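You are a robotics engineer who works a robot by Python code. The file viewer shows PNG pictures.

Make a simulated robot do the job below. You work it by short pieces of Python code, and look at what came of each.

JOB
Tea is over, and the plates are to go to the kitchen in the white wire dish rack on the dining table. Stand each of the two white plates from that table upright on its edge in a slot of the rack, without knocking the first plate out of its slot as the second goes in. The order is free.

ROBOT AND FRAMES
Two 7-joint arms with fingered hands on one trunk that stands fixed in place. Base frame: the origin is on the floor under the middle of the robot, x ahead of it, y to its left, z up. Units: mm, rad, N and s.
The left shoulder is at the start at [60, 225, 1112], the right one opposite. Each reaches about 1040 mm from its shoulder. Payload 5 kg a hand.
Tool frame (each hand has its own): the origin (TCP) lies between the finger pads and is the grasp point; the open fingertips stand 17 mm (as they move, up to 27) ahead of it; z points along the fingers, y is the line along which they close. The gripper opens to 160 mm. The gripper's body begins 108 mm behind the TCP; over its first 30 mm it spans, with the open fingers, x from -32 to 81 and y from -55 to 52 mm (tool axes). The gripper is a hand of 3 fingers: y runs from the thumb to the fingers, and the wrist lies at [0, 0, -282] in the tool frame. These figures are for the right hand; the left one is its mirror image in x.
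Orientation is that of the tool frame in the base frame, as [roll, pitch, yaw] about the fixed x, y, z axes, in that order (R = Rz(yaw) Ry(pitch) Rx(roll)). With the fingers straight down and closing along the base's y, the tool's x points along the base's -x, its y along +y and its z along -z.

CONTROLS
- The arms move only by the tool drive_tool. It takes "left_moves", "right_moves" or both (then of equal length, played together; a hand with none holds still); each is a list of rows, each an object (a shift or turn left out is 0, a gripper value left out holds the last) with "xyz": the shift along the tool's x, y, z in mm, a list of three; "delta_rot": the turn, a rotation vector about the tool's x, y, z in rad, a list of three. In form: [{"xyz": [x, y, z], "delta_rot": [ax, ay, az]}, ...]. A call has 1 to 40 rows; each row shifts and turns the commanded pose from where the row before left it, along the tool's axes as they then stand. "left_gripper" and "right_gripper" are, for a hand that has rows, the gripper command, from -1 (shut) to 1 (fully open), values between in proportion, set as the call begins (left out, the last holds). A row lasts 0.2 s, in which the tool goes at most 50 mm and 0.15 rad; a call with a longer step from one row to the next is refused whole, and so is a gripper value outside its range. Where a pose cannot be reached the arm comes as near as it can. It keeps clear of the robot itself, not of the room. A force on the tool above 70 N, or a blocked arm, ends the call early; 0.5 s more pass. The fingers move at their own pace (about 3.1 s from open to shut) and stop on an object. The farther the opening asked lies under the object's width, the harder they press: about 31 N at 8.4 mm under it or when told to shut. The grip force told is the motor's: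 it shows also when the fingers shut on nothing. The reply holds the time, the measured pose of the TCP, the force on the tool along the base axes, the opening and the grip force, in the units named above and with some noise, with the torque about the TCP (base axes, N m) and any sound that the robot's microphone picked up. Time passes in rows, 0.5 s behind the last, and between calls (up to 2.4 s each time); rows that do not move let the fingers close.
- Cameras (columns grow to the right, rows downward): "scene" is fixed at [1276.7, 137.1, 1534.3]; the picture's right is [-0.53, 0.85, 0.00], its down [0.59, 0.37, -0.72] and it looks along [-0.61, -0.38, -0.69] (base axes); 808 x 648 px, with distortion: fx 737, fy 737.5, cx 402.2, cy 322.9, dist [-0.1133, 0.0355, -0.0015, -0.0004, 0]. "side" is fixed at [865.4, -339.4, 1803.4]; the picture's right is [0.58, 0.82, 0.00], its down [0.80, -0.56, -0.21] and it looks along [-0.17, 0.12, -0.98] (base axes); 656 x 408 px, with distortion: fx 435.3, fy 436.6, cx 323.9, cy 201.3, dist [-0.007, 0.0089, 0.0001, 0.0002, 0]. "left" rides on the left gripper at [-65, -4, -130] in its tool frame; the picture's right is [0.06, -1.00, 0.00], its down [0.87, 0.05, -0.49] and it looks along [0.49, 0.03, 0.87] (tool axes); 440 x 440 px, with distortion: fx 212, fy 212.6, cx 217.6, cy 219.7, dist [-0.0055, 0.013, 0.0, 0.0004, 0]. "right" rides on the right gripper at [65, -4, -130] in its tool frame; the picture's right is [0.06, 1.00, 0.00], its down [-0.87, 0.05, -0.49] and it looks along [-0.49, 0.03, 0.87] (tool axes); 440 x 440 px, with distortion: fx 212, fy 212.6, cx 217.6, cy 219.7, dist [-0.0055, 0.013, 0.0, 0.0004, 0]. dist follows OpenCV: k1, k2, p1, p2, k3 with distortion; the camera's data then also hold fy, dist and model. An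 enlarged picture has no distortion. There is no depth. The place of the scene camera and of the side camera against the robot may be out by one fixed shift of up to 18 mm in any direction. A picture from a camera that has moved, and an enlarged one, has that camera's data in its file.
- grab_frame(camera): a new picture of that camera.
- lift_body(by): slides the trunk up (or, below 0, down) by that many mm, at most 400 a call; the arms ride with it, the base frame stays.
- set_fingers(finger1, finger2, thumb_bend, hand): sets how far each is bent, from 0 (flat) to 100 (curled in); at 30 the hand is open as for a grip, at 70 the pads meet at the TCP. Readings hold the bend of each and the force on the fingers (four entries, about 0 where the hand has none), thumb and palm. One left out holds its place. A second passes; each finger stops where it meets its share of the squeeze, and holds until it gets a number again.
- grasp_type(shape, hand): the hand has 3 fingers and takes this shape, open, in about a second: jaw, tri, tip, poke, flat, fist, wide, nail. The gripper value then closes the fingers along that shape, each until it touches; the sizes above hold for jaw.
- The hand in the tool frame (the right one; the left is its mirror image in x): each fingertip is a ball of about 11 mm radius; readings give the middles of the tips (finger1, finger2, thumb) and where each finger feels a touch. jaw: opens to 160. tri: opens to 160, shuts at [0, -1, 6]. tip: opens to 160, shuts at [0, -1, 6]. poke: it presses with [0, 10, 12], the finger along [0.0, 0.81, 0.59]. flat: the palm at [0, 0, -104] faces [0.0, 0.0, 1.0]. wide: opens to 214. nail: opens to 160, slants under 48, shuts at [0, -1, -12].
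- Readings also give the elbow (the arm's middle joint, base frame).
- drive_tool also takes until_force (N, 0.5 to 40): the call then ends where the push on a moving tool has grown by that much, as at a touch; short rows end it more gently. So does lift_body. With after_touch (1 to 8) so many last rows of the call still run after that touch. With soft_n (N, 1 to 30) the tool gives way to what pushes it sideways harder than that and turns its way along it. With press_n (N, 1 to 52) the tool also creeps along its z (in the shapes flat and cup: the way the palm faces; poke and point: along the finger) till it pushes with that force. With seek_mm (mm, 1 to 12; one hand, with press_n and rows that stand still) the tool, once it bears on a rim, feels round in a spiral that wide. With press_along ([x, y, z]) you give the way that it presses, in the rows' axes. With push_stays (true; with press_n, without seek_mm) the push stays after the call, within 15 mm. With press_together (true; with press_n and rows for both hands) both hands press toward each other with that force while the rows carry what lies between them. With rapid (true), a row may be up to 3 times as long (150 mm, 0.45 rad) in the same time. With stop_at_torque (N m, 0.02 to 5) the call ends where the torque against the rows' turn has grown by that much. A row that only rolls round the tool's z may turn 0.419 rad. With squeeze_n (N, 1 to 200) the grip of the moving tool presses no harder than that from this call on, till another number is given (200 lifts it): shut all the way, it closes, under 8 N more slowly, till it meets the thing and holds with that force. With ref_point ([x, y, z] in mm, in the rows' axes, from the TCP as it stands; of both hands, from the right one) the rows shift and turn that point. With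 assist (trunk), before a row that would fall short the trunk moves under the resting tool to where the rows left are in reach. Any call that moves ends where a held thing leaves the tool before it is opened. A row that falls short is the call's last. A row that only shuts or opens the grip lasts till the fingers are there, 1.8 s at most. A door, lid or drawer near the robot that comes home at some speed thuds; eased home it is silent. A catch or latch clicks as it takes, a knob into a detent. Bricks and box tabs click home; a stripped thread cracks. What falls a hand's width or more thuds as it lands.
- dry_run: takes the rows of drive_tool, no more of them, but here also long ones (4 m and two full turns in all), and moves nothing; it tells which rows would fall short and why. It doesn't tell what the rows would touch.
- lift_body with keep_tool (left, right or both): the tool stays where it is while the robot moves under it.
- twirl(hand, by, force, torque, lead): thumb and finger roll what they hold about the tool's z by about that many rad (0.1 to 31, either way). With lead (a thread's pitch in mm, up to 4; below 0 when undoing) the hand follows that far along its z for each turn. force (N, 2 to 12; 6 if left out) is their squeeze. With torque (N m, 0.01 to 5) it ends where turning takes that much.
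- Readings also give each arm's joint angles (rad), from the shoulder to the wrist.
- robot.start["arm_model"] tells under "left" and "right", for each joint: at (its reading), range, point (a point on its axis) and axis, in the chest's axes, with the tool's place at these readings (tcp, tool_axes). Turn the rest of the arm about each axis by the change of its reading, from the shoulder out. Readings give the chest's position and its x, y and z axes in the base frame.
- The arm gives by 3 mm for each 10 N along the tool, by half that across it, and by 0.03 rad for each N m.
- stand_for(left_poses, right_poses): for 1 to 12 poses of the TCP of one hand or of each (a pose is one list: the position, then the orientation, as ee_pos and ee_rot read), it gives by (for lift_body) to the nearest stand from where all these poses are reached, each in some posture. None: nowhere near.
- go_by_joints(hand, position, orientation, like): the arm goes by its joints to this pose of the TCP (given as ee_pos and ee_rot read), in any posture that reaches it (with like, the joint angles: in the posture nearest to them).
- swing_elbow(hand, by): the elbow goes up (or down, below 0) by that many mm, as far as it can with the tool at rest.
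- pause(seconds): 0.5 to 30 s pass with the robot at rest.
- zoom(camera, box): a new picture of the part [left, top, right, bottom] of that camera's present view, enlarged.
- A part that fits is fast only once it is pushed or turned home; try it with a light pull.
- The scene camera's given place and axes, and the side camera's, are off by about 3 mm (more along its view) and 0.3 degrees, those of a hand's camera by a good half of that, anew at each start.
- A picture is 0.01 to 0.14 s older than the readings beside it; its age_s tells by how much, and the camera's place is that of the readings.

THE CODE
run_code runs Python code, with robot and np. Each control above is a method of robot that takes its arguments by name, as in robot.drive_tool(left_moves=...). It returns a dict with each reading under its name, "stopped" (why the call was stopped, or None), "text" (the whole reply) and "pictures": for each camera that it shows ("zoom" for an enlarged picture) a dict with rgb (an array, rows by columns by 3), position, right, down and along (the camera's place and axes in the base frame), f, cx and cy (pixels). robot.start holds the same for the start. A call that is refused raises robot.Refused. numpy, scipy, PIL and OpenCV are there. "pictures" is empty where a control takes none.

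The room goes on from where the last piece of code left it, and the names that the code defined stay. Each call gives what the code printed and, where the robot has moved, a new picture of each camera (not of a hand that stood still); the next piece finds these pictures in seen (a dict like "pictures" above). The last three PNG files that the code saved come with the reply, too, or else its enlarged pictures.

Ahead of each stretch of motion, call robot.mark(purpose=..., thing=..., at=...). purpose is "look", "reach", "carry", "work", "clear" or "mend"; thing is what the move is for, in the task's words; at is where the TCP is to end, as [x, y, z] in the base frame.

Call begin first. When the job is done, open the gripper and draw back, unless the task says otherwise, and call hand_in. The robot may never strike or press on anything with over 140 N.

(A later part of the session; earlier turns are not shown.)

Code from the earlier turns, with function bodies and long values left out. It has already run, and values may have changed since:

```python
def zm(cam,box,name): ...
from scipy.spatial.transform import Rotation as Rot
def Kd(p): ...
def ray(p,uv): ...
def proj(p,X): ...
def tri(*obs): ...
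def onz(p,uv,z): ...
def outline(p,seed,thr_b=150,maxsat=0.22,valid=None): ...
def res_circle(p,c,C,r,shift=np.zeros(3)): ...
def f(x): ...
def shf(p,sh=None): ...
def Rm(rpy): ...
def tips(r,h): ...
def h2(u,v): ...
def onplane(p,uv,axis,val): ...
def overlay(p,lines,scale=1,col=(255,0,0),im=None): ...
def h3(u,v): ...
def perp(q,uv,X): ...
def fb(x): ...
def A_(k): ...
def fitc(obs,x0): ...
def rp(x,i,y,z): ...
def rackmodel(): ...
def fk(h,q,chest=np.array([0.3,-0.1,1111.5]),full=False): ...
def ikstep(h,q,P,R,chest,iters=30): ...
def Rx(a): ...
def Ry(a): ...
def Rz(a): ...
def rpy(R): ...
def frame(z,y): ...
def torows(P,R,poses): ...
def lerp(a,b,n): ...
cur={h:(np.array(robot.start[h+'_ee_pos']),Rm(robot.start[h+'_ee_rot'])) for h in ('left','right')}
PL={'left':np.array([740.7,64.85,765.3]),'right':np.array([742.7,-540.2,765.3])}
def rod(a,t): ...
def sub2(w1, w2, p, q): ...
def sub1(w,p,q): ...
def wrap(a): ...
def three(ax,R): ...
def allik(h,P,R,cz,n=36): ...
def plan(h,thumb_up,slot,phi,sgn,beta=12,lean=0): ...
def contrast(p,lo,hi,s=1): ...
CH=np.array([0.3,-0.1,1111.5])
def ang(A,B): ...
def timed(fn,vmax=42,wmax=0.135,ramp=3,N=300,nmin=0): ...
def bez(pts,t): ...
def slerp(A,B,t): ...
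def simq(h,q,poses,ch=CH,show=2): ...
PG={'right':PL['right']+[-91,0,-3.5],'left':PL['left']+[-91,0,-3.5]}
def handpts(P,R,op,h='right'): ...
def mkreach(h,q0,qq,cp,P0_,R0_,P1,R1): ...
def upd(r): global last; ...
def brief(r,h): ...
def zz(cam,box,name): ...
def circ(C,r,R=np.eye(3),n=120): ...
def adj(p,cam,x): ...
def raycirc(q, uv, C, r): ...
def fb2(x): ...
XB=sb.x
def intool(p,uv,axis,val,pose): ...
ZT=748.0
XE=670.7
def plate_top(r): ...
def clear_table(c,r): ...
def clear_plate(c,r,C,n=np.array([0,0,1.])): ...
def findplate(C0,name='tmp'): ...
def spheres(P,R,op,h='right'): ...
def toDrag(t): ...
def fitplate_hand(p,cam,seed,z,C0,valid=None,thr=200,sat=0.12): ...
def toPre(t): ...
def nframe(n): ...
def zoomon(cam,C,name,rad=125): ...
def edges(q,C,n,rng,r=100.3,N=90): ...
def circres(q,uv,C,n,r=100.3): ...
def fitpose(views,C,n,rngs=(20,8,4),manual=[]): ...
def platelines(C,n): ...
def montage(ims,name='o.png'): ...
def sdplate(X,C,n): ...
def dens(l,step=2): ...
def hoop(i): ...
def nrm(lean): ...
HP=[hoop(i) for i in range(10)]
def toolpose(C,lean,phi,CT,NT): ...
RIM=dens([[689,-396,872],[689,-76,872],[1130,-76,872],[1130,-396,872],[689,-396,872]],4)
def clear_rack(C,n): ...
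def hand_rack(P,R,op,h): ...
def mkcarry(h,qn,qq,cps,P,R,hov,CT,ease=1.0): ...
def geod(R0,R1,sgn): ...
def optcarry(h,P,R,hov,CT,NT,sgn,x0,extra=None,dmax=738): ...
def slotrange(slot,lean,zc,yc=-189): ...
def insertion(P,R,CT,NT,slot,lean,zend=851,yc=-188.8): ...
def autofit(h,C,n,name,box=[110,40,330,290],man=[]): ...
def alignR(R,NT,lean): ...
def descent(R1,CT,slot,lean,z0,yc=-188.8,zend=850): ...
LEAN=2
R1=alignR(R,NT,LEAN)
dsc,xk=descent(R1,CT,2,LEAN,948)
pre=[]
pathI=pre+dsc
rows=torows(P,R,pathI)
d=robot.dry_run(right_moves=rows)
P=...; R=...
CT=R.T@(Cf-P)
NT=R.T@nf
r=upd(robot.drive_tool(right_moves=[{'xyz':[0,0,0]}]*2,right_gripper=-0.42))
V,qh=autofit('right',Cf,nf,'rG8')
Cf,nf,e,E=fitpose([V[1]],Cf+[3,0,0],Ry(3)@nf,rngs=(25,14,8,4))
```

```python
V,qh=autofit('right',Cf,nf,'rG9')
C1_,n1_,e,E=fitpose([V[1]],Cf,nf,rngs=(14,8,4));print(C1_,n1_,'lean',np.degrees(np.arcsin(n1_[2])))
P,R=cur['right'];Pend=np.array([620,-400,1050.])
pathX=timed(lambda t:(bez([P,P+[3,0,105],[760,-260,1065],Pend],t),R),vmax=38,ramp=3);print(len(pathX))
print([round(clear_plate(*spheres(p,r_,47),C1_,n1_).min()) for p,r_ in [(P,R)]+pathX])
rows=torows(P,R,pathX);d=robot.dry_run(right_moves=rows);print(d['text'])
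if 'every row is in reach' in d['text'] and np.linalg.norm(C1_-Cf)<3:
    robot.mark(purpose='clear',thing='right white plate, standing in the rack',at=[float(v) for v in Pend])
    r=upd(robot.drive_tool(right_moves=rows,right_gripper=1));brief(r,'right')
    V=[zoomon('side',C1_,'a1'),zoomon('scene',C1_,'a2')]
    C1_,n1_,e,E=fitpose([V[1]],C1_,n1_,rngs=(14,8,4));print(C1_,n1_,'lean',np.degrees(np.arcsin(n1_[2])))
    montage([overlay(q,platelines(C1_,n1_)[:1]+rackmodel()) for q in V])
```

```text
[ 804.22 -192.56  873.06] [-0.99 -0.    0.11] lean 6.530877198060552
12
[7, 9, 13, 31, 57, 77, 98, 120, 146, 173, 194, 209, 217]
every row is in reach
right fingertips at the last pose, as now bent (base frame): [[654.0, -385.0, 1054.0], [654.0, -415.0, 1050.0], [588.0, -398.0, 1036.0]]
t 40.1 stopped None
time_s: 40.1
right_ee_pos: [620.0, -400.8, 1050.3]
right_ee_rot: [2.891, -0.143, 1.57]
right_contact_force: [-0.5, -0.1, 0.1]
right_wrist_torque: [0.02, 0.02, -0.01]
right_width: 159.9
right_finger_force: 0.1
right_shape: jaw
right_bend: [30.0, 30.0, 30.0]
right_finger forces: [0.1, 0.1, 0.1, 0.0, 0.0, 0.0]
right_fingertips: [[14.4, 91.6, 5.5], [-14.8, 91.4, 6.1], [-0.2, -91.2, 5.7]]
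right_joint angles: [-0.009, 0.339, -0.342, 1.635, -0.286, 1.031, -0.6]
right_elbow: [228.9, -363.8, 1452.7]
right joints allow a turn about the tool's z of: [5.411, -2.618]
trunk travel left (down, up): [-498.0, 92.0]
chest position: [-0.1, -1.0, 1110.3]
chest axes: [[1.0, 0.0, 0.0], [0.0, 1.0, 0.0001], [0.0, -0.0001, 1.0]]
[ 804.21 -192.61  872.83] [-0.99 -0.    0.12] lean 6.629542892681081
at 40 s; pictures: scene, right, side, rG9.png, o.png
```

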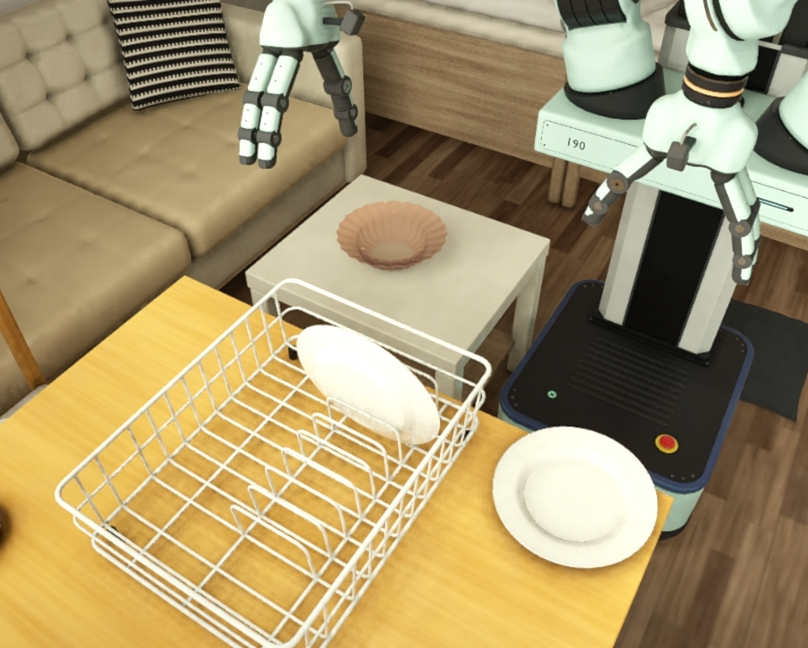

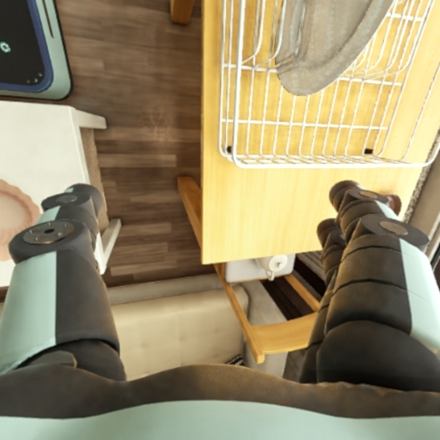

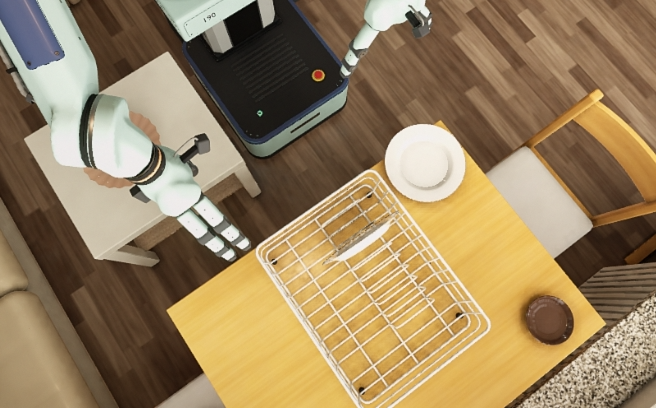

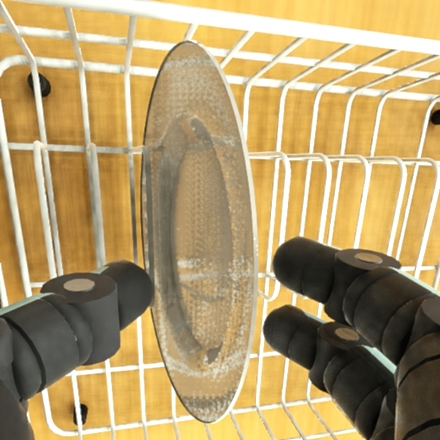

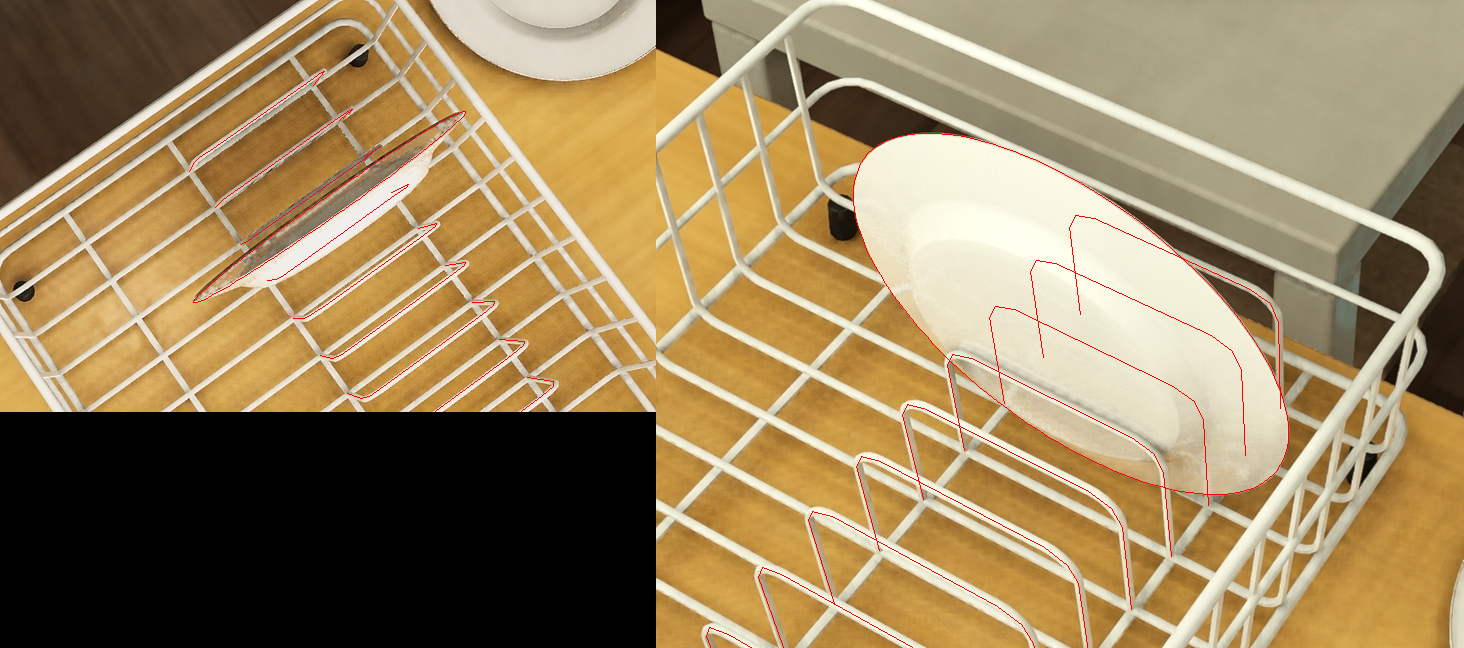

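```python
h='left'
print(findplate(PL['left'],'tL4'))
PL['left']=np.array([739.5,64.2,767.8]);PG['left']=PL['left']+[-87,0,-5.0]
BETA=4;RG=Ry(BETA)@frame([1,0,0],[0,0,-1]);Ppre=PG['left']-RG[:,2]*52
qL=np.array(last['left_joint angles']);P,R=cur['left'];print(P,qL)
Q=allik(h,Ppre,RG,1110.3,72);Q=Q[(Q[:,5]>0)&(Q[:,4]>0)]
for q in Q[::3]: print(q)
qq=Q[np.argsort(np.linalg.norm((Q-qL)*[1,1,1,1,1,.5,.5],axis=1))[0]];print('sel',qq)
for t in np.linspace(0,1,6):
    p_,r_,pts,_=fk(h,qL+(qq-qL)*t,CH,True);print(round(t,1),p_.round(),'z',r_[:,2],'y',r_[:,1],'wrist',pts[5].round())
for nm,fn in (('joint',mkreach(h,qL,qq,[[500,110,920],[545,130,810]],P,R,Ppre,RG)),):
    pathL=timed(fn,wmax=0.14,ramp=2);print(nm,len(pathL))
    q=simq(h,qL,pathL,show=2)
    print([int(handpts(p,r_,max(36,160-10*i),'left')[:,0].max()+12) for i,(p,r_) in enumerate(pathL)])
```

```text
(array([739.41,  64.28, 767.8 ]), np.float64(99.92304058595242), np.float64(0.3144031126184359))
[ 528.5   53.6 1014.2] [-0.51  0.53 -0.08  1.79 -0.65  1.17  1.89]
[-0.3   1.56 -0.11  2.1   2.43  2.58 -1.13]
[-0.51  1.6  -0.25  2.1   2.77  2.38 -0.75]
[ 0.9   1.96  0.68  2.1   1.72  1.94 -2.1 ]
[ 0.72  1.83  0.58  2.1   1.71  2.17 -2.06]
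[ 0.53  1.73  0.47  2.1   1.72  2.4  -2.  ]
[ 0.33  1.64  0.34  2.1   1.76  2.6  -1.93]
[ 0.13  1.58  0.2   2.1   1.86  2.74 -1.78]
[-0.08  1.56  0.05  2.1   2.09  2.73 -1.51]
sel [ 0.13  1.58  0.2   2.1   1.86  2.74 -1.78]
0.0 [ 530.   53. 1015.] z [ 0. -0. -1.] y [-0.  1. -0.] wrist [ 530.   53. 1297.]
0.2 [356. -28. 967.] z [-0.66 -0.27 -0.7 ] y [ 0.11  0.89 -0.45] wrist [ 543.   49. 1164.]
0.4 [ 312. -128. 1037.] z [-0.76 -0.66  0.  ] y [-0.3   0.34 -0.89] wrist [ 524.   56. 1037.]
0.6 [ 434. -169. 1077.] z [-0.15 -0.83  0.53] y [-0.42 -0.43 -0.8 ] wrist [476.  66. 927.]
0.8 [591. -95. 974.] z [ 0.66 -0.59  0.47] y [ 0.03 -0.6  -0.8 ] wrist [404.  70. 842.]
1.0 [601.  64. 768.] z [ 1.   -0.   -0.07] y [-0.07 -0.   -1.  ] wrist [320.  64. 787.]
joint 37
0 [ 528.   55. 1011.] [-0.04 -0.01 -1.  ] [-0.48  0.54 -0.07  1.77 -0.63  1.2   1.83] dq 0.06 0.0 [ 539.   58. 1293.]
2 [524.  64. 996.] [-0.24 -0.06 -0.97] [-0.37  0.64 -0.03  1.64 -0.58  1.42  1.53] dq 0.17 0.0 [ 592.   81. 1269.]
4 [521.  73. 978.] [-0.46 -0.15 -0.88] [-0.23  0.77  0.01  1.48 -0.56  1.68  1.22] dq 0.15 0.0 [ 651.  115. 1224.]
6 [520.  81. 960.] [-0.64 -0.25 -0.73] [-0.1   0.92  0.05  1.32 -0.59  1.94  0.93] dq 0.14 0.0 [ 699.  153. 1164.]
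8 [520.  88. 941.] [-0.76 -0.37 -0.54] [ 0.02  1.07  0.11  1.16 -0.65  2.21  0.66] dq 0.13 0.0 [ 733.  193. 1093.]
10 [521.  94. 924.] [-0.81 -0.49 -0.32] [ 0.15  1.23  0.19  1.03 -0.74  2.45  0.41] dq 0.12 0.0 [ 749.  234. 1014.]
12 [524.  99. 906.] [-0.79 -0.61 -0.09] [ 0.28  1.37  0.3   0.93 -0.81  2.64  0.24] dq 0.08 0.0 [746. 271. 933.]
14 [528. 102. 889.] [-0.7  -0.71  0.12] [ 0.41  1.49  0.41  0.89 -0.78  2.69  0.17] dq 0.06 0.0 [724. 302. 856.]
16 [532. 105. 873.] [-0.54 -0.78  0.3 ] [ 0.51  1.57  0.44  0.92 -0.57  2.58  0.19] dq 0.12 0.0 [685. 325. 787.]
18 [538. 105. 858.] [-0.34 -0.83  0.45] [ 0.61  1.62  0.44  1.02 -0.29  2.4   0.2 ] dq 0.14 0.0 [634. 338. 731.]
20 [544. 105. 843.] [-0.11 -0.83  0.54] [ 0.71  1.64  0.43  1.15 -0.02  2.19  0.17] dq 0.13 0.0 [576. 339. 690.]
22 [551. 103. 830.] [ 0.13 -0.8   0.58] [0.8  1.66 0.42 1.31 0.24 1.98 0.08] dq 0.13 0.0 [515. 329. 665.]
24 [558. 100. 817.] [ 0.36 -0.74  0.57] [ 0.89  1.67  0.43  1.48  0.49  1.78 -0.07] dq 0.12 0.0 [457. 309. 656.]
26 [565.  96. 805.] [ 0.57 -0.64  0.51] [ 0.98  1.7   0.45  1.65  0.73  1.6  -0.29] dq 0.13 0.0 [405. 278. 661.]
28 [573.  91. 795.] [ 0.74 -0.52  0.42] [ 1.06  1.75  0.49  1.81  1.    1.45 -0.59] dq 0.16 0.0 [363. 239. 678.]
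30 [581.  85. 785.] [ 0.88 -0.39  0.29] [ 1.12  1.83  0.55  1.94  1.27  1.36 -0.98] dq 0.21 0.0 [334. 193. 703.]
32 [589.  77. 777.] [ 0.96 -0.23  0.15] [ 1.14  1.92  0.61  2.04  1.52  1.41 -1.44] dq 0.24 0.0 [318. 143. 735.]
34 [597.  69. 770.] [ 1.   -0.08  0.  ] [ 1.1   2.03  0.69  2.09  1.69  1.59 -1.91] dq 0.23 0.0 [316.  91. 769.]
36 [601.  64. 766.] [ 1.   -0.   -0.07] [ 1.02  2.05  0.73  2.1   1.73  1.78 -2.13] dq 0.08 0.0 [320.  64. 786.]
[619, 627, 637, 646, 654, 660, 665, 669, 671, 673, 674, 673, 673, 671, 669, 666, 662, 658, 652, 645, 637, 628, 618, 607, 595, 590, 596, 602, 607, 611, 615, 618, 620, 622, 623, 626, 628]
at 40 s; pictures: tL4.png
```

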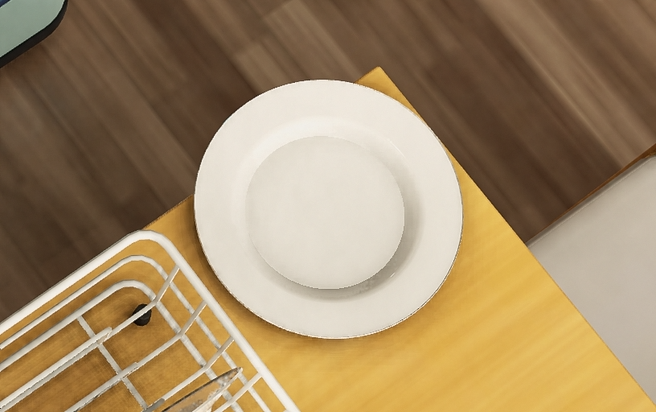

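```python
def qsign(h,qa,qb):
    prev=None
    for t in np.linspace(0,1,60):
        qt=Rot.from_matrix(fk(h,qa+(qb-qa)*t)[1]).as_quat()
        if prev is None: first=qt
        elif qt@prev<0: qt=-qt
        prev=qt
    return np.degrees(2*np.arccos(np.clip(first@prev,-1,1)))
print('class of joint path, deg',qsign(h,qL,qq))
ax,a=geod(R,RG,1);print(ax,np.degrees(a));ax2,a2=geod(R,RG,-1);print(ax2,np.degrees(a2))
for sw in (0,-0.4,-0.8,0.4):
    def fn(t):
        Rr=slerp(R,RG,t);z=Rr[:,2];axx=np.cross(z,[0,1,0]);axx/=np.linalg.norm(axx)
        return bez([P,[525,55,920],[545,60,800],Ppre],t),rod(axx,sw*np.sin(np.pi*t))@Rr
    pathL=timed(fn,wmax=0.14,ramp=2);print('swing',sw,len(pathL))
    q=simq(h,qL,pathL,show=3)
    print(robot.dry_run(left_moves=torows(P,R,pathL))['text'].split('\n')[0])
```

```text
class of joint path, deg 117.6767709080815
[-0.56 -0.56  0.6 ] 117.68722316683323
[ 0.56  0.56 -0.6 ] 242.31277683316674
swing 0 17
0 [ 528.   54. 1008.] [ 0.03 -0.03 -1.  ] [-0.5   0.51 -0.09  1.84 -0.62  1.09  1.94] dq 0.08 0.0 [ 521.   61. 1289.]
3 [529.  55. 955.] [ 0.25 -0.2  -0.95] [-0.51  0.45 -0.19  2.16 -0.5   0.43  2.36] dq 0.26 0.0 [ 458.  110. 1222.]
6 [536.  57. 896.] [ 0.52 -0.3  -0.8 ] [-0.64  0.6  -0.46  2.43 -0.15 -0.45  2.69] dq 0.30 0.0 [ 389.  142. 1120.]
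9 [550.  59. 841.] [ 0.76 -0.3  -0.58] [-0.36  0.92 -0.23  2.52  0.34 -1.36  2.94] dq 0.30 0.0 [ 336.  145. 1003.]
12 [571.  62. 796.] [ 0.93 -0.2  -0.32] [ 0.19  1.32  0.23  2.39  0.61 -2.12  2.99] dq 0.21 0.0 [310. 117. 886.]
15 [597.  64. 769.] [ 1.   -0.03 -0.1 ] [ 0.52  1.69  0.46  2.13  0.42 -2.38  2.94] dq 0.09 0.0 [317.  71. 796.]
16 [601.  64. 766.] [ 1.    0.   -0.07] [ 0.56  1.75  0.49  2.1   0.35 -2.36  2.9 ] dq 0.07 0.0 [320.  64. 786.]
every row is in reach
swing -0.4 18
0 [ 528.   54. 1010.] [ 0.02 -0.04 -1.  ] [-0.49  0.51 -0.08  1.84 -0.61  1.1   1.92] dq 0.07 0.0 [ 523.   64. 1291.]
3 [529.  54. 971.] [ 0.18 -0.33 -0.93] [-0.27  0.41  0.    2.11 -0.27  0.53  1.96] dq 0.21 0.0 [ 479.  146. 1233.]
6 [533.  56. 917.] [ 0.36 -0.59 -0.73] [ 0.5   0.59  0.61  2.33  0.12 -0.08  1.71] dq 0.30 0.0 [ 431.  221. 1121.]
9 [549.  59. 843.] [ 0.61 -0.64 -0.47] [ 0.91  1.12  0.79  2.41 -0.01 -0.66  1.75] dq 0.20 0.0 [379. 239. 976.]
12 [571.  62. 796.] [ 0.86 -0.42 -0.3 ] [ 1.03  1.58  0.74  2.37 -0.09 -1.24  1.82] dq 0.17 0.0 [330. 180. 880.]
15 [593.  64. 772.] [ 0.99 -0.11 -0.12] [ 1.08  1.98  0.73  2.19 -0.3  -1.61  1.96] dq 0.12 0.0 [315.  95. 807.]
17 [601.  64. 766.] [ 1.    0.   -0.07] [ 1.04  2.06  0.73  2.1  -0.33 -1.74  2.08] dq 0.07 4.5 [321.  67. 786.]
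every row is in reach
swing -0.8 21
0 [ 528.   54. 1011.] [ 0.01 -0.04 -1.  ] [-0.49  0.51 -0.08  1.83 -0.61  1.1   1.9 ] dq 0.07 0.0 [ 524.   65. 1292.]
3 [528.  54. 984.] [ 0.12 -0.36 -0.92] [-0.2   0.41  0.05  2.06 -0.22  0.64  1.79] dq 0.17 0.0 [ 494.  157. 1244.]
6 [530.  55. 947.] [ 0.22 -0.68 -0.7 ] [0.53 0.56 0.61 2.21 0.36 0.29 1.22] dq 0.28 0.0 [ 468.  246. 1145.]
9 [538.  57. 887.] [ 0.27 -0.89 -0.37] [1.02 1.09 0.9  2.16 0.34 0.26 0.87] dq 0.20 0.0 [462. 308. 991.]
12 [562.  61. 812.] [ 0.58 -0.76 -0.28] [ 1.29  1.6   1.01  2.22  0.34 -0.27  0.78] dq 0.22 0.0 [398. 275. 891.]
15 [579.  62. 786.] [ 0.85 -0.48 -0.22] [ 1.49  2.06  0.97  2.29  0.   -0.74  0.92] dq 0.17 2.2 [339. 198. 847.]
18 [595.  64. 770.] [ 0.99 -0.12 -0.11] [ 1.23  2.06  0.77  2.17 -0.44 -1.4   1.77] dq 0.27 16.0 [322. 111. 800.]
20 [601.  64. 766.] [ 1.    0.   -0.07] [ 1.06  2.06  0.74  2.1  -0.35 -1.72  2.05] dq 0.12 11.0 [324.  72. 786.]
every row is in reach
swing 0.4 18
0 [ 528.   54. 1007.] [ 0.03  0.   -1.  ] [-0.53  0.52 -0.1   1.84 -0.65  1.1   1.97] dq 0.08 0.0 [ 519.   53. 1288.]
3 [530.  55. 951.] [ 0.28  0.04 -0.96] [-0.77  0.55 -0.35  2.1  -0.78  0.6   2.7 ] dq 0.29 0.0 [ 451.   44. 1221.]
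6 [536.  57. 899.] [ 0.53  0.07 -0.84] [-1.27  0.91 -0.91  2.32 -0.16 -0.1   2.98] dq 0.32 0.0 [ 386.   37. 1136.]
9 [546.  58. 853.] [ 0.75  0.07 -0.66] [-1.16  1.1  -0.69  2.42  0.66 -0.75  2.99] dq 0.25 0.0 [ 336.   37. 1040.]
12 [562.  61. 812.] [ 0.9   0.05 -0.43] [-0.29  1.21  0.1   2.38  1.18 -1.97  3.  ] dq 0.47 0.3 [309.  46. 933.]
15 [588.  63. 776.] [ 0.99  0.01 -0.16] [ 0.46  1.66  0.48  2.19  0.64 -2.49  2.97] dq 0.24 0.0 [310.  60. 822.]
17 [601.  64. 766.] [ 1.    0.   -0.07] [ 0.54  1.73  0.48  2.1   0.38 -2.39  2.94] dq 0.10 0.0 [320.  64. 786.]
every row is in reach
at 40 s; pictures: scene, side
```

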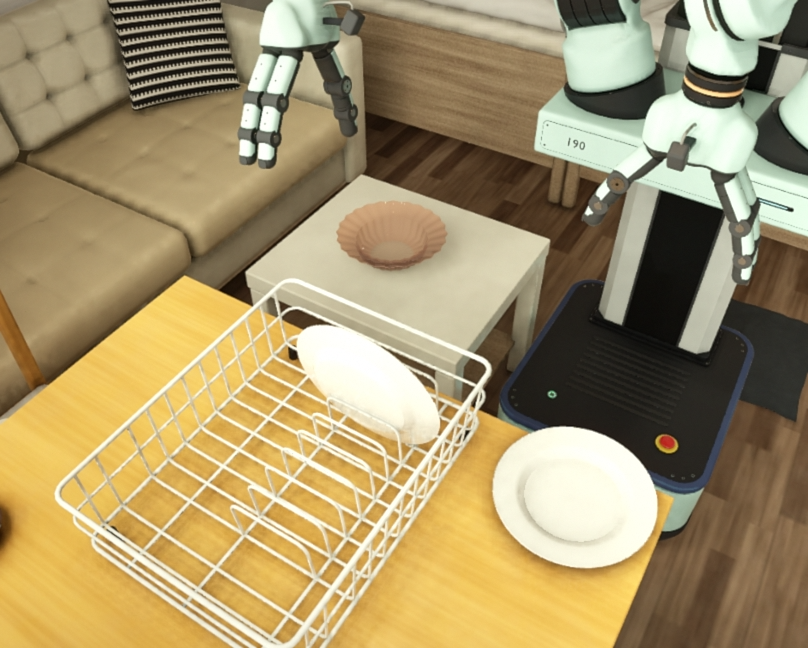

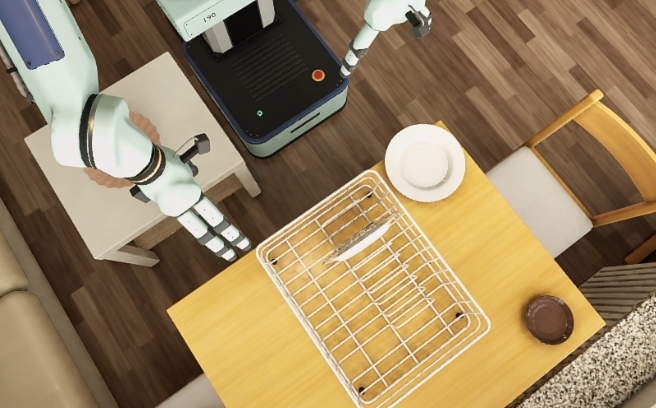

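```python
def mkL(sw):
    def fn(t):
        Rr=slerp(R,RG,t);z=Rr[:,2];axx=np.cross(z,[0,1,0]);axx/=np.linalg.norm(axx)
        return bez([P,[530,55,920],[545,60,790],Ppre],t),rod(axx,sw*np.sin(np.pi*t))@Rr
    return fn
pathL=timed(mkL(-0.12),vmax=36,wmax=0.12,ramp=2);print(len(pathL))
q=simq(h,qL,pathL,show=4)
print([int(handpts(p,r_,max(36,160-10*i),'left')[:,0].max()+12) for i,(p,r_) in enumerate(pathL)])
gl=[(PG['left'],RG),(PG['left']+[-4,0,60],RG)]
q=simq(h,q,lerp(pathL[-1],gl[0],2)+lerp(gl[0],gl[1],2),show=4);qlift=q
CTl=np.array([0,-19,83.]);NTl=np.array([0,-np.cos(0.2),-np.sin(0.2)])
PLATE1=np.vstack([circ(C1_,rr,nframe(n1_),40) for rr in (100,80,50)])
for phi in (-28,):
    hovL=toolpose(np.array([XB[27]+20,-189,968]),1,phi,CTl,NTl);print(hovL[0],np.linalg.norm(hovL[0]-282*hovL[1][:,2]-[60,225,1110]))
    ax,a=geod(gl[1][1],hovL[1],-1);print(ax,np.degrees(a))
    fL=optcarry(h,*gl[1],hovL,CTl,NTl,-1,np.array([730,60,1000,720,-150,1010,10,65.]),extra=PLATE1)
    pathC=timed(fL,vmax=35,wmax=0.12,ramp=3);print(len(pathC))
    q=simq(h,qlift,pathC,show=2)
    q=simq(h,q,lerp(hovL,(hovL[0]-[0,0,95],hovL[1]),4),show=4)
    allp=pathL[1::2]+[pathL[-1]]+gl+pathC[1::2]+[pathC[-1],(hovL[0]-[0,0,95],hovL[1])]
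    print(len(allp),robot.dry_run(left_moves=torows(P,R,allp))['text'])
```

```text
20
0 [ 529.   54. 1009.] [ 0.02 -0.03 -1.  ] [-0.5   0.51 -0.08  1.83 -0.62  1.1   1.93] dq 0.07 0.0 [ 523.   61. 1291.]
4 [531.  55. 952.] [ 0.26 -0.27 -0.93] [-0.4   0.44 -0.12  2.18 -0.37  0.36  2.24] dq 0.22 0.0 [ 458.  132. 1213.]
8 [541.  57. 881.] [ 0.55 -0.42 -0.72] [-0.13  0.61 -0.02  2.45 -0.04 -0.61  2.46] dq 0.25 0.0 [ 387.  176. 1085.]
12 [559.  60. 817.] [ 0.81 -0.37 -0.46] [ 0.19  1.07  0.18  2.48  0.28 -1.58  2.68] dq 0.22 0.0 [331. 164. 946.]
16 [585.  63. 777.] [ 0.97 -0.15 -0.19] [ 0.54  1.58  0.44  2.26  0.31 -2.15  2.72] dq 0.12 0.0 [312. 104. 831.]
19 [601.  64. 766.] [ 1.    0.   -0.07] [ 0.68  1.81  0.56  2.1   0.16 -2.23  2.69] dq 0.04 0.0 [320.  64. 786.]
[613, 608, 600, 591, 583, 573, 568, 572, 575, 579, 582, 586, 591, 596, 602, 609, 615, 621, 626, 628]
0 [627.  64. 765.] [ 1.    0.   -0.07] [ 0.66  1.79  0.58  2.04  0.15 -2.14  2.66] dq 0.09 0.0 [346.  64. 784.]
3 [648.  64. 823.] [ 1.    0.   -0.07] [ 0.68  1.73  0.72  2.12  0.18 -2.08  2.52] dq 0.07 0.0 [367.  64. 842.]
[ 748.81 -149.04 1043.11] 705.1420004833006
[ 0.74 -0.16 -0.66] 158.88580829558256
[ 744.53   55.75 1092.01  725.24 -223.65 1019.39   10.9    64.56] 393.53262738691575 158.88580829558256 [ 0.74 -0.16 -0.66]
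28
0 [649.  65. 831.] [ 1.   -0.01 -0.07] [ 0.69  1.73  0.74  2.14  0.18 -2.07  2.49] dq 0.03 0.0 [368.  66. 850.]
2 [651.  64. 873.] [ 1.   -0.05 -0.06] [ 0.69  1.65  0.79  2.22  0.2  -2.02  2.38] dq 0.06 0.0 [370.  78. 889.]
4 [655.  53. 935.] [ 0.98 -0.18 -0.04] [ 0.64  1.44  0.81  2.31  0.24 -1.87  2.24] dq 0.11 0.0 [378. 103. 947.]
6 [660.  36. 971.] [ 0.95 -0.32 -0.05] [ 0.59  1.23  0.78  2.34  0.2  -1.65  2.12] dq 0.12 0.0 [393. 126. 985.]
8 [666.  18. 995.] [ 0.89 -0.45 -0.08] [ 0.53  1.06  0.73  2.32  0.1  -1.38  2.01] dq 0.14 0.0 [ 415.  144. 1017.]
10 [ 674.   -2. 1011.] [ 0.82 -0.56 -0.13] [ 0.47  0.92  0.68  2.26 -0.03 -1.1   1.91] dq 0.14 0.0 [ 444.  156. 1049.]
12 [ 683.  -22. 1024.] [ 0.73 -0.65 -0.21] [ 0.41  0.83  0.64  2.17 -0.19 -0.82  1.82] dq 0.14 0.0 [ 477.  160. 1083.]
14 [ 693.  -44. 1033.] [ 0.64 -0.71 -0.3 ] [ 0.35  0.78  0.63  2.06 -0.39 -0.52  1.75] dq 0.15 0.0 [ 513.  156. 1118.]
16 [ 703.  -66. 1040.] [ 0.54 -0.74 -0.4 ] [ 0.32  0.79  0.68  1.92 -0.63 -0.21  1.68] dq 0.16 0.0 [ 551.  143. 1153.]
18 [ 714.  -88. 1045.] [ 0.44 -0.74 -0.51] [ 0.33  0.88  0.83  1.75 -0.86  0.16  1.52] dq 0.19 0.0 [ 589.  120. 1189.]
20 [ 724. -109. 1048.] [ 0.36 -0.7  -0.62] [ 0.27  0.96  0.92  1.57 -0.96  0.51  1.24] dq 0.16 0.0 [ 624.   89. 1222.]
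22 [ 734. -128. 1048.] [ 0.28 -0.64 -0.72] [ 0.15  1.02  0.91  1.37 -1.01  0.8   0.95] dq 0.14 0.0 [ 655.   52. 1251.]
24 [ 743. -143. 1046.] [ 0.22 -0.54 -0.81] [ 0.01  1.07  0.86  1.15 -1.07  1.07  0.67] dq 0.14 0.0 [ 681.   11. 1274.]
26 [ 748. -148. 1044.] [ 0.19 -0.47 -0.86] [-0.09  1.11  0.81  1.   -1.11  1.23  0.49] dq 0.07 0.0 [ 695.  -14. 1286.]
27 [ 749. -149. 1043.] [ 0.18 -0.46 -0.87] [-0.11  1.12  0.8   0.97 -1.12  1.26  0.45] dq 0.04 0.0 [ 697.  -19. 1288.]
0 [ 749. -149. 1019.] [ 0.18 -0.46 -0.87] [-0.09  1.14  0.79  1.01 -1.12  1.2   0.48] dq 0.05 0.0 [ 697.  -19. 1264.]
3 [ 749. -149.  948.] [ 0.18 -0.46 -0.87] [-0.04  1.2   0.77  1.09 -1.13  1.06  0.55] dq 0.04 0.0 [ 697.  -19. 1193.]
29 every row is in reach
left fingertips at the last pose, as now bent (base frame): [[840.0, -157.0, 963.0], [840.0, -130.0, 949.0], [660.0, -160.0, 928.0]]
at 40 s; pictures: scene, side
```

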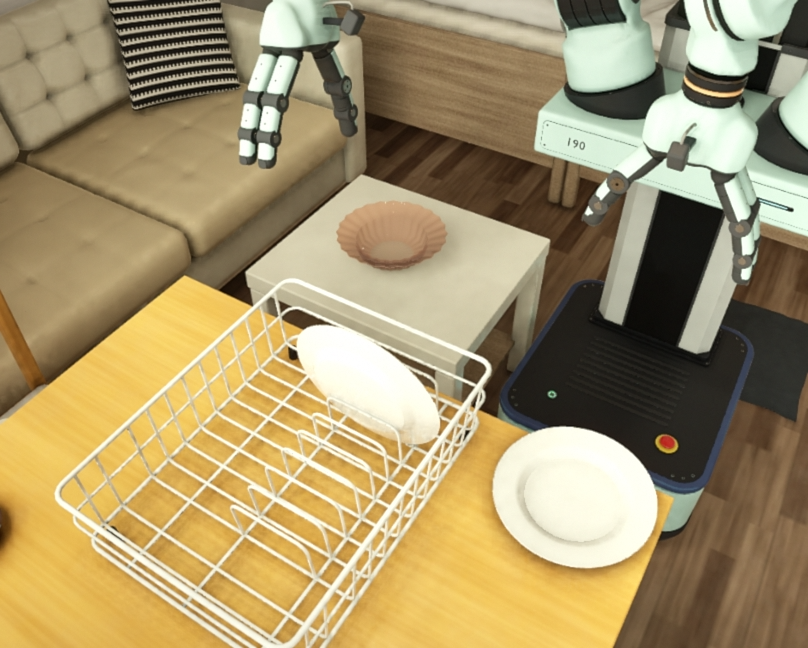

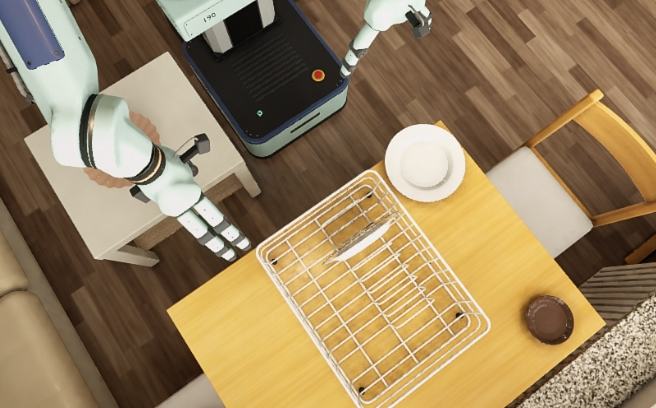

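```python
robot.mark(purpose='reach',thing='rim of the left white plate',at=[float(v) for v in PG['left']])
r=upd(robot.drive_tool(left_moves=torows(P,R,pathL),left_gripper=-0.55));brief(r,'left');print(Ppre,rpy(RG))
p=zz('left',[130,60,310,290],'lG')
q=adj(p,'left',XB);C=PL['left']
overlay(q,[circ(C,100.4),circ(C-[0,0,9.8],71),circ(C-[0,0,18.4],61.4),[[XE,-50,ZT],[XE,174,ZT]]],3).save('o.png')
```

```text
t 44.7 stopped None
time_s: 44.7
left_ee_pos: [600.8, 63.8, 765.1]
left_ee_rot: [-1.641, 0.003, -1.57]
left_contact_force: [0.3, 0.2, -0.5]
left_wrist_torque: [-0.01, -0.07, -0.01]
left_width: 35.3
left_finger_force: 0.1
left_shape: jaw
left_bend: [61.0, 61.0, 61.0]
left_finger forces: [0.0, 0.0, 0.0, 0.0, 0.0, 0.1]
left_fingertips: [[-14.7, 28.5, 6.0], [14.6, 27.7, 6.2], [0.3, -30.3, 4.8]]
left_joint angles: [0.661, 1.801, 0.555, 2.1, 0.187, -2.248, 2.705]
left_elbow: [373.4, 388.4, 917.8]
left joints allow a turn about the tool's z of: [6.283, -0.873]
trunk travel left (down, up): [-498.0, 92.0]
chest position: [-1.3, 0.6, 1110.0]
chest axes: [[1.0, 0.0, -0.0001], [0.0, 1.0, 0.0001], [0.0001, -0.0001, 1.0]]
[600.63  64.2  766.43] [-1.64  0.   -1.57]
at 45 s; pictures: scene, left, side, lG.png, o.png
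```

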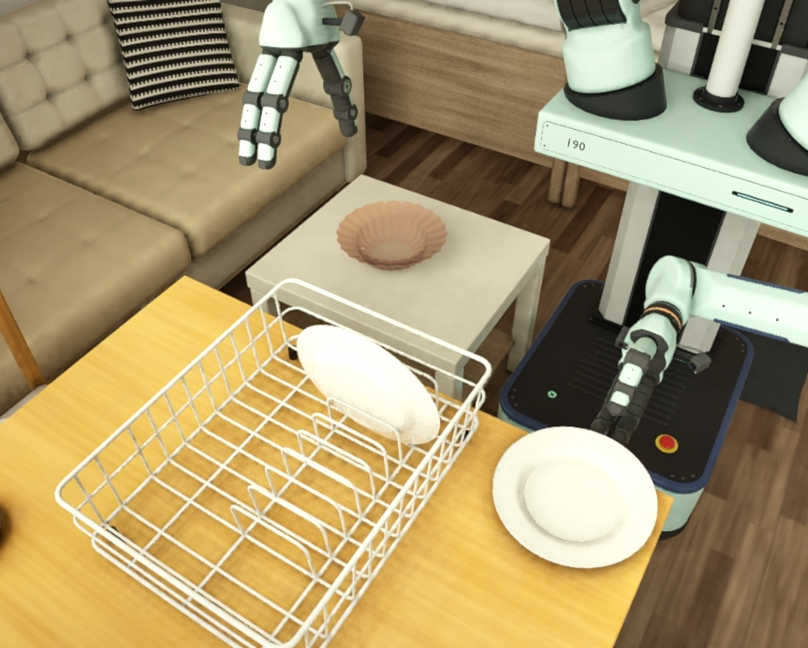

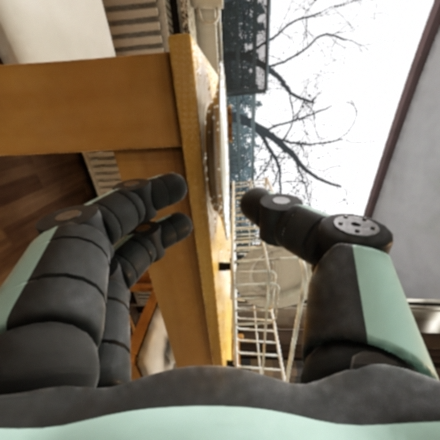

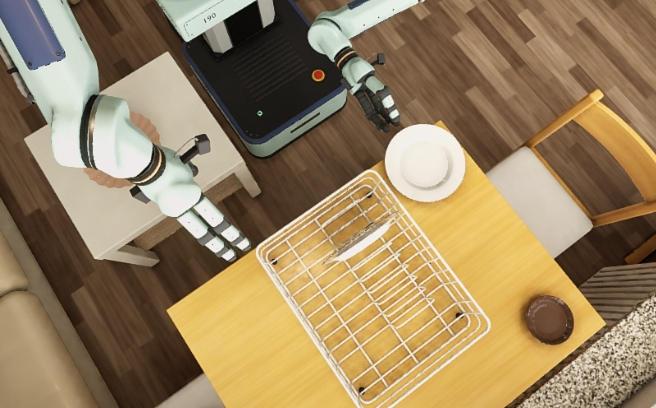

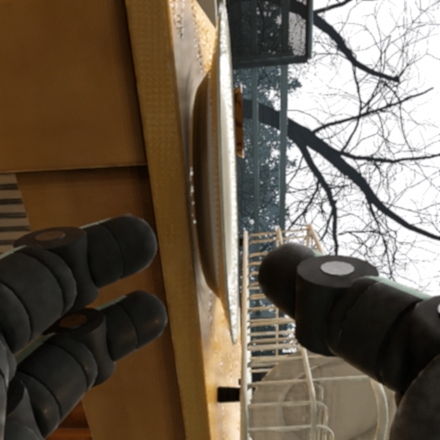

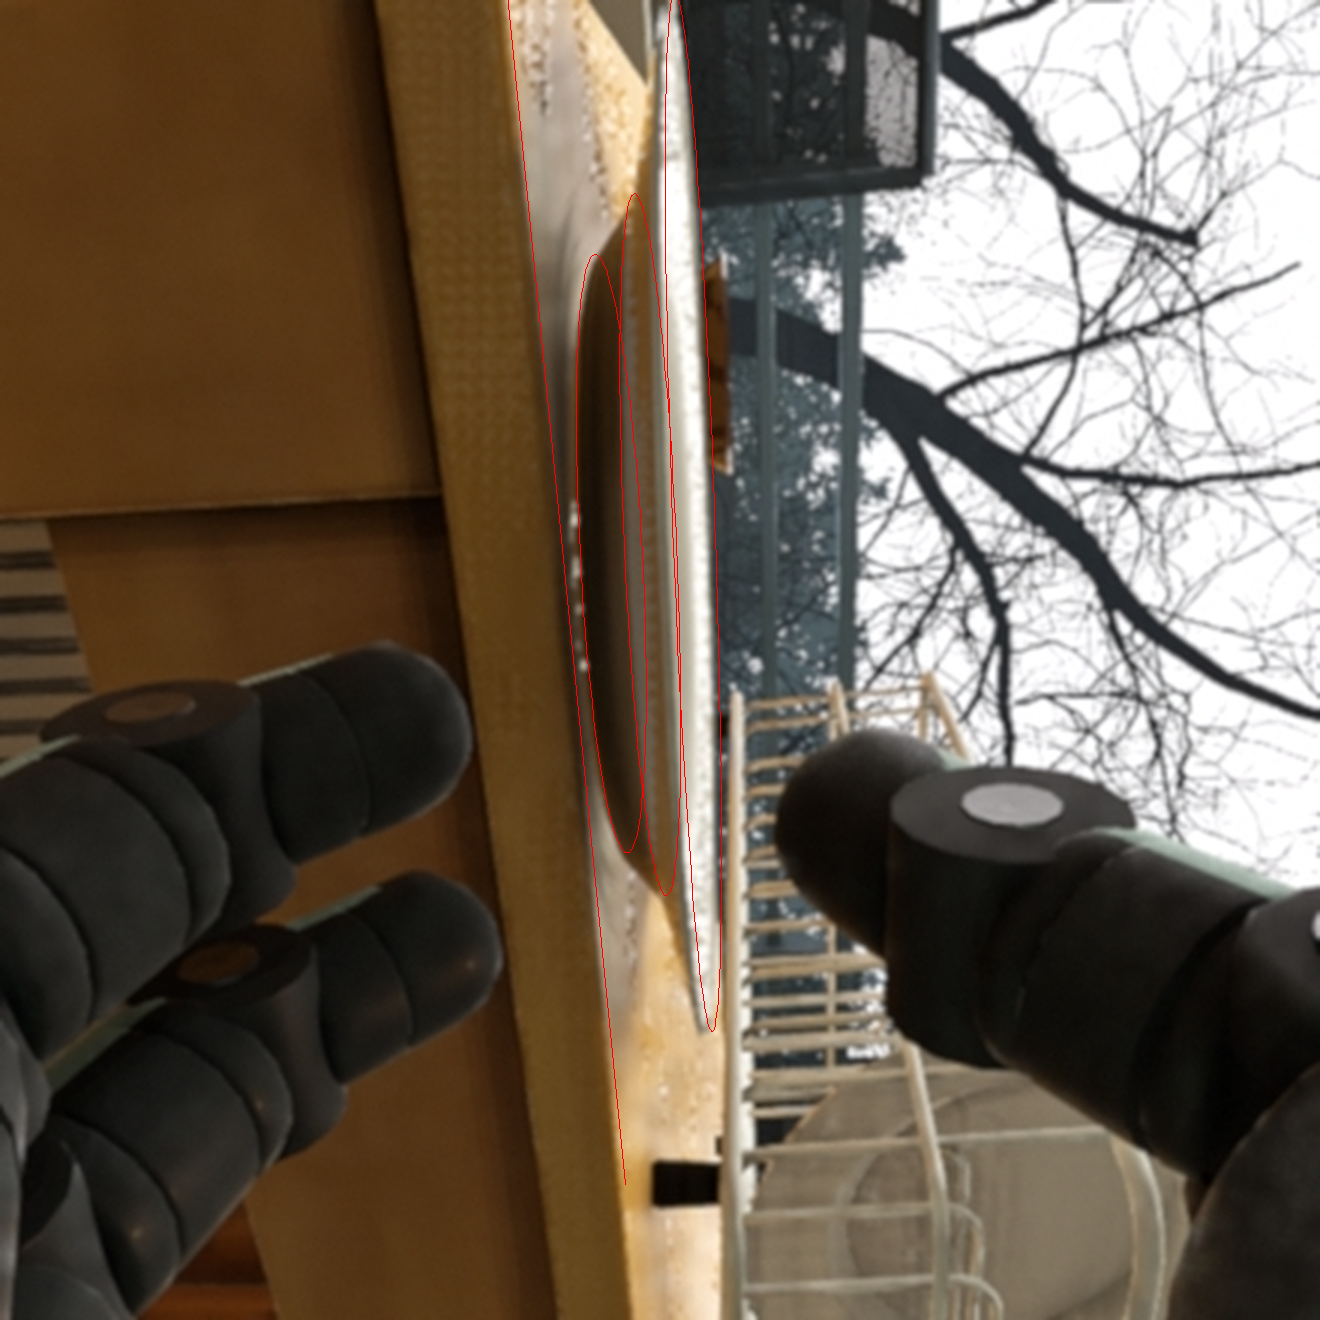

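```python
c_,rr,e=findplate(PL['left'],'tL5');print(c_,rr,e)
if np.linalg.norm(c_-PL['left'])<2:
    PG['left']=np.array([653.8,64.2,762.4])
    a=cur['left'];b=(PG['left'],RG)
    path=timed(lambda t:(a[0]+(b[0]-a[0])*t,slerp(a[1],b[1],t)),vmax=14,ramp=2)
    r=upd(robot.drive_tool(left_moves=torows(*a,path)));brief(r,'left')
    c2,rr,e=findplate(PL['left'],'tL6');print(c2,rr,e)
    if r['stopped'] is None and np.linalg.norm(r['left_contact_force'])<3 and sum(r['left_finger forces'])<1.5:
        r=upd(robot.drive_tool(left_moves=[{'xyz':[0,0,0]}]*2,left_gripper=-1));brief(r,'left')
    p=zz('left',[110,40,330,290],'lG2')
    q=adj(p,'left',XB);C=PL['left']
    overlay(q,[circ(C,100.4),circ(C-[0,0,18.4],61.4),[[XE,-50,ZT],[XE,174,ZT]]],2).save('o.png')
```

```text
[739.43  64.28 767.8 ] 99.92073076184647 0.3156692353601471
t 46.2 stopped None
time_s: 46.2
left_ee_pos: [653.4, 64.3, 762.8]
left_ee_rot: [-1.645, 0.0, -1.568]
left_contact_force: [-1.8, 0.5, -0.5]
left_wrist_torque: [0.04, 0.11, 0.04]
left_width: 35.7
left_finger_force: 0.1
left_shape: jaw
left_bend: [61.0, 61.0, 61.0]
left_finger forces: [1.1, 1.5, 0.0, 0.1, 0.0, 0.0]
left_fingertips: [[-14.7, 28.5, 6.0], [14.6, 27.7, 6.2], [0.3, -30.3, 4.8]]
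left_touch: [[-13.4, 27.4, 18.9], [16.7, 27.0, 18.2], -]
left_joint angles: [0.62, 1.763, 0.6, 1.981, 0.161, -2.072, 2.665]
left_elbow: [390.6, 383.5, 936.8]
left joints allow a turn about the tool's z of: [6.283, -0.873]
trunk travel left (down, up): [-498.0, 92.0]
chest position: [-0.2, 0.3, 1110.6]
chest axes: [[1.0, 0.0002, 0.0002], [-0.0002, 1.0, -0.0001], [-0.0002, 0.0001, 1.0]]
[739.47  64.28 767.8 ] 99.89922935491633 0.3740726114527533
at 46 s; pictures: scene, left, side, tL6.png, lG2.png, o.png
```

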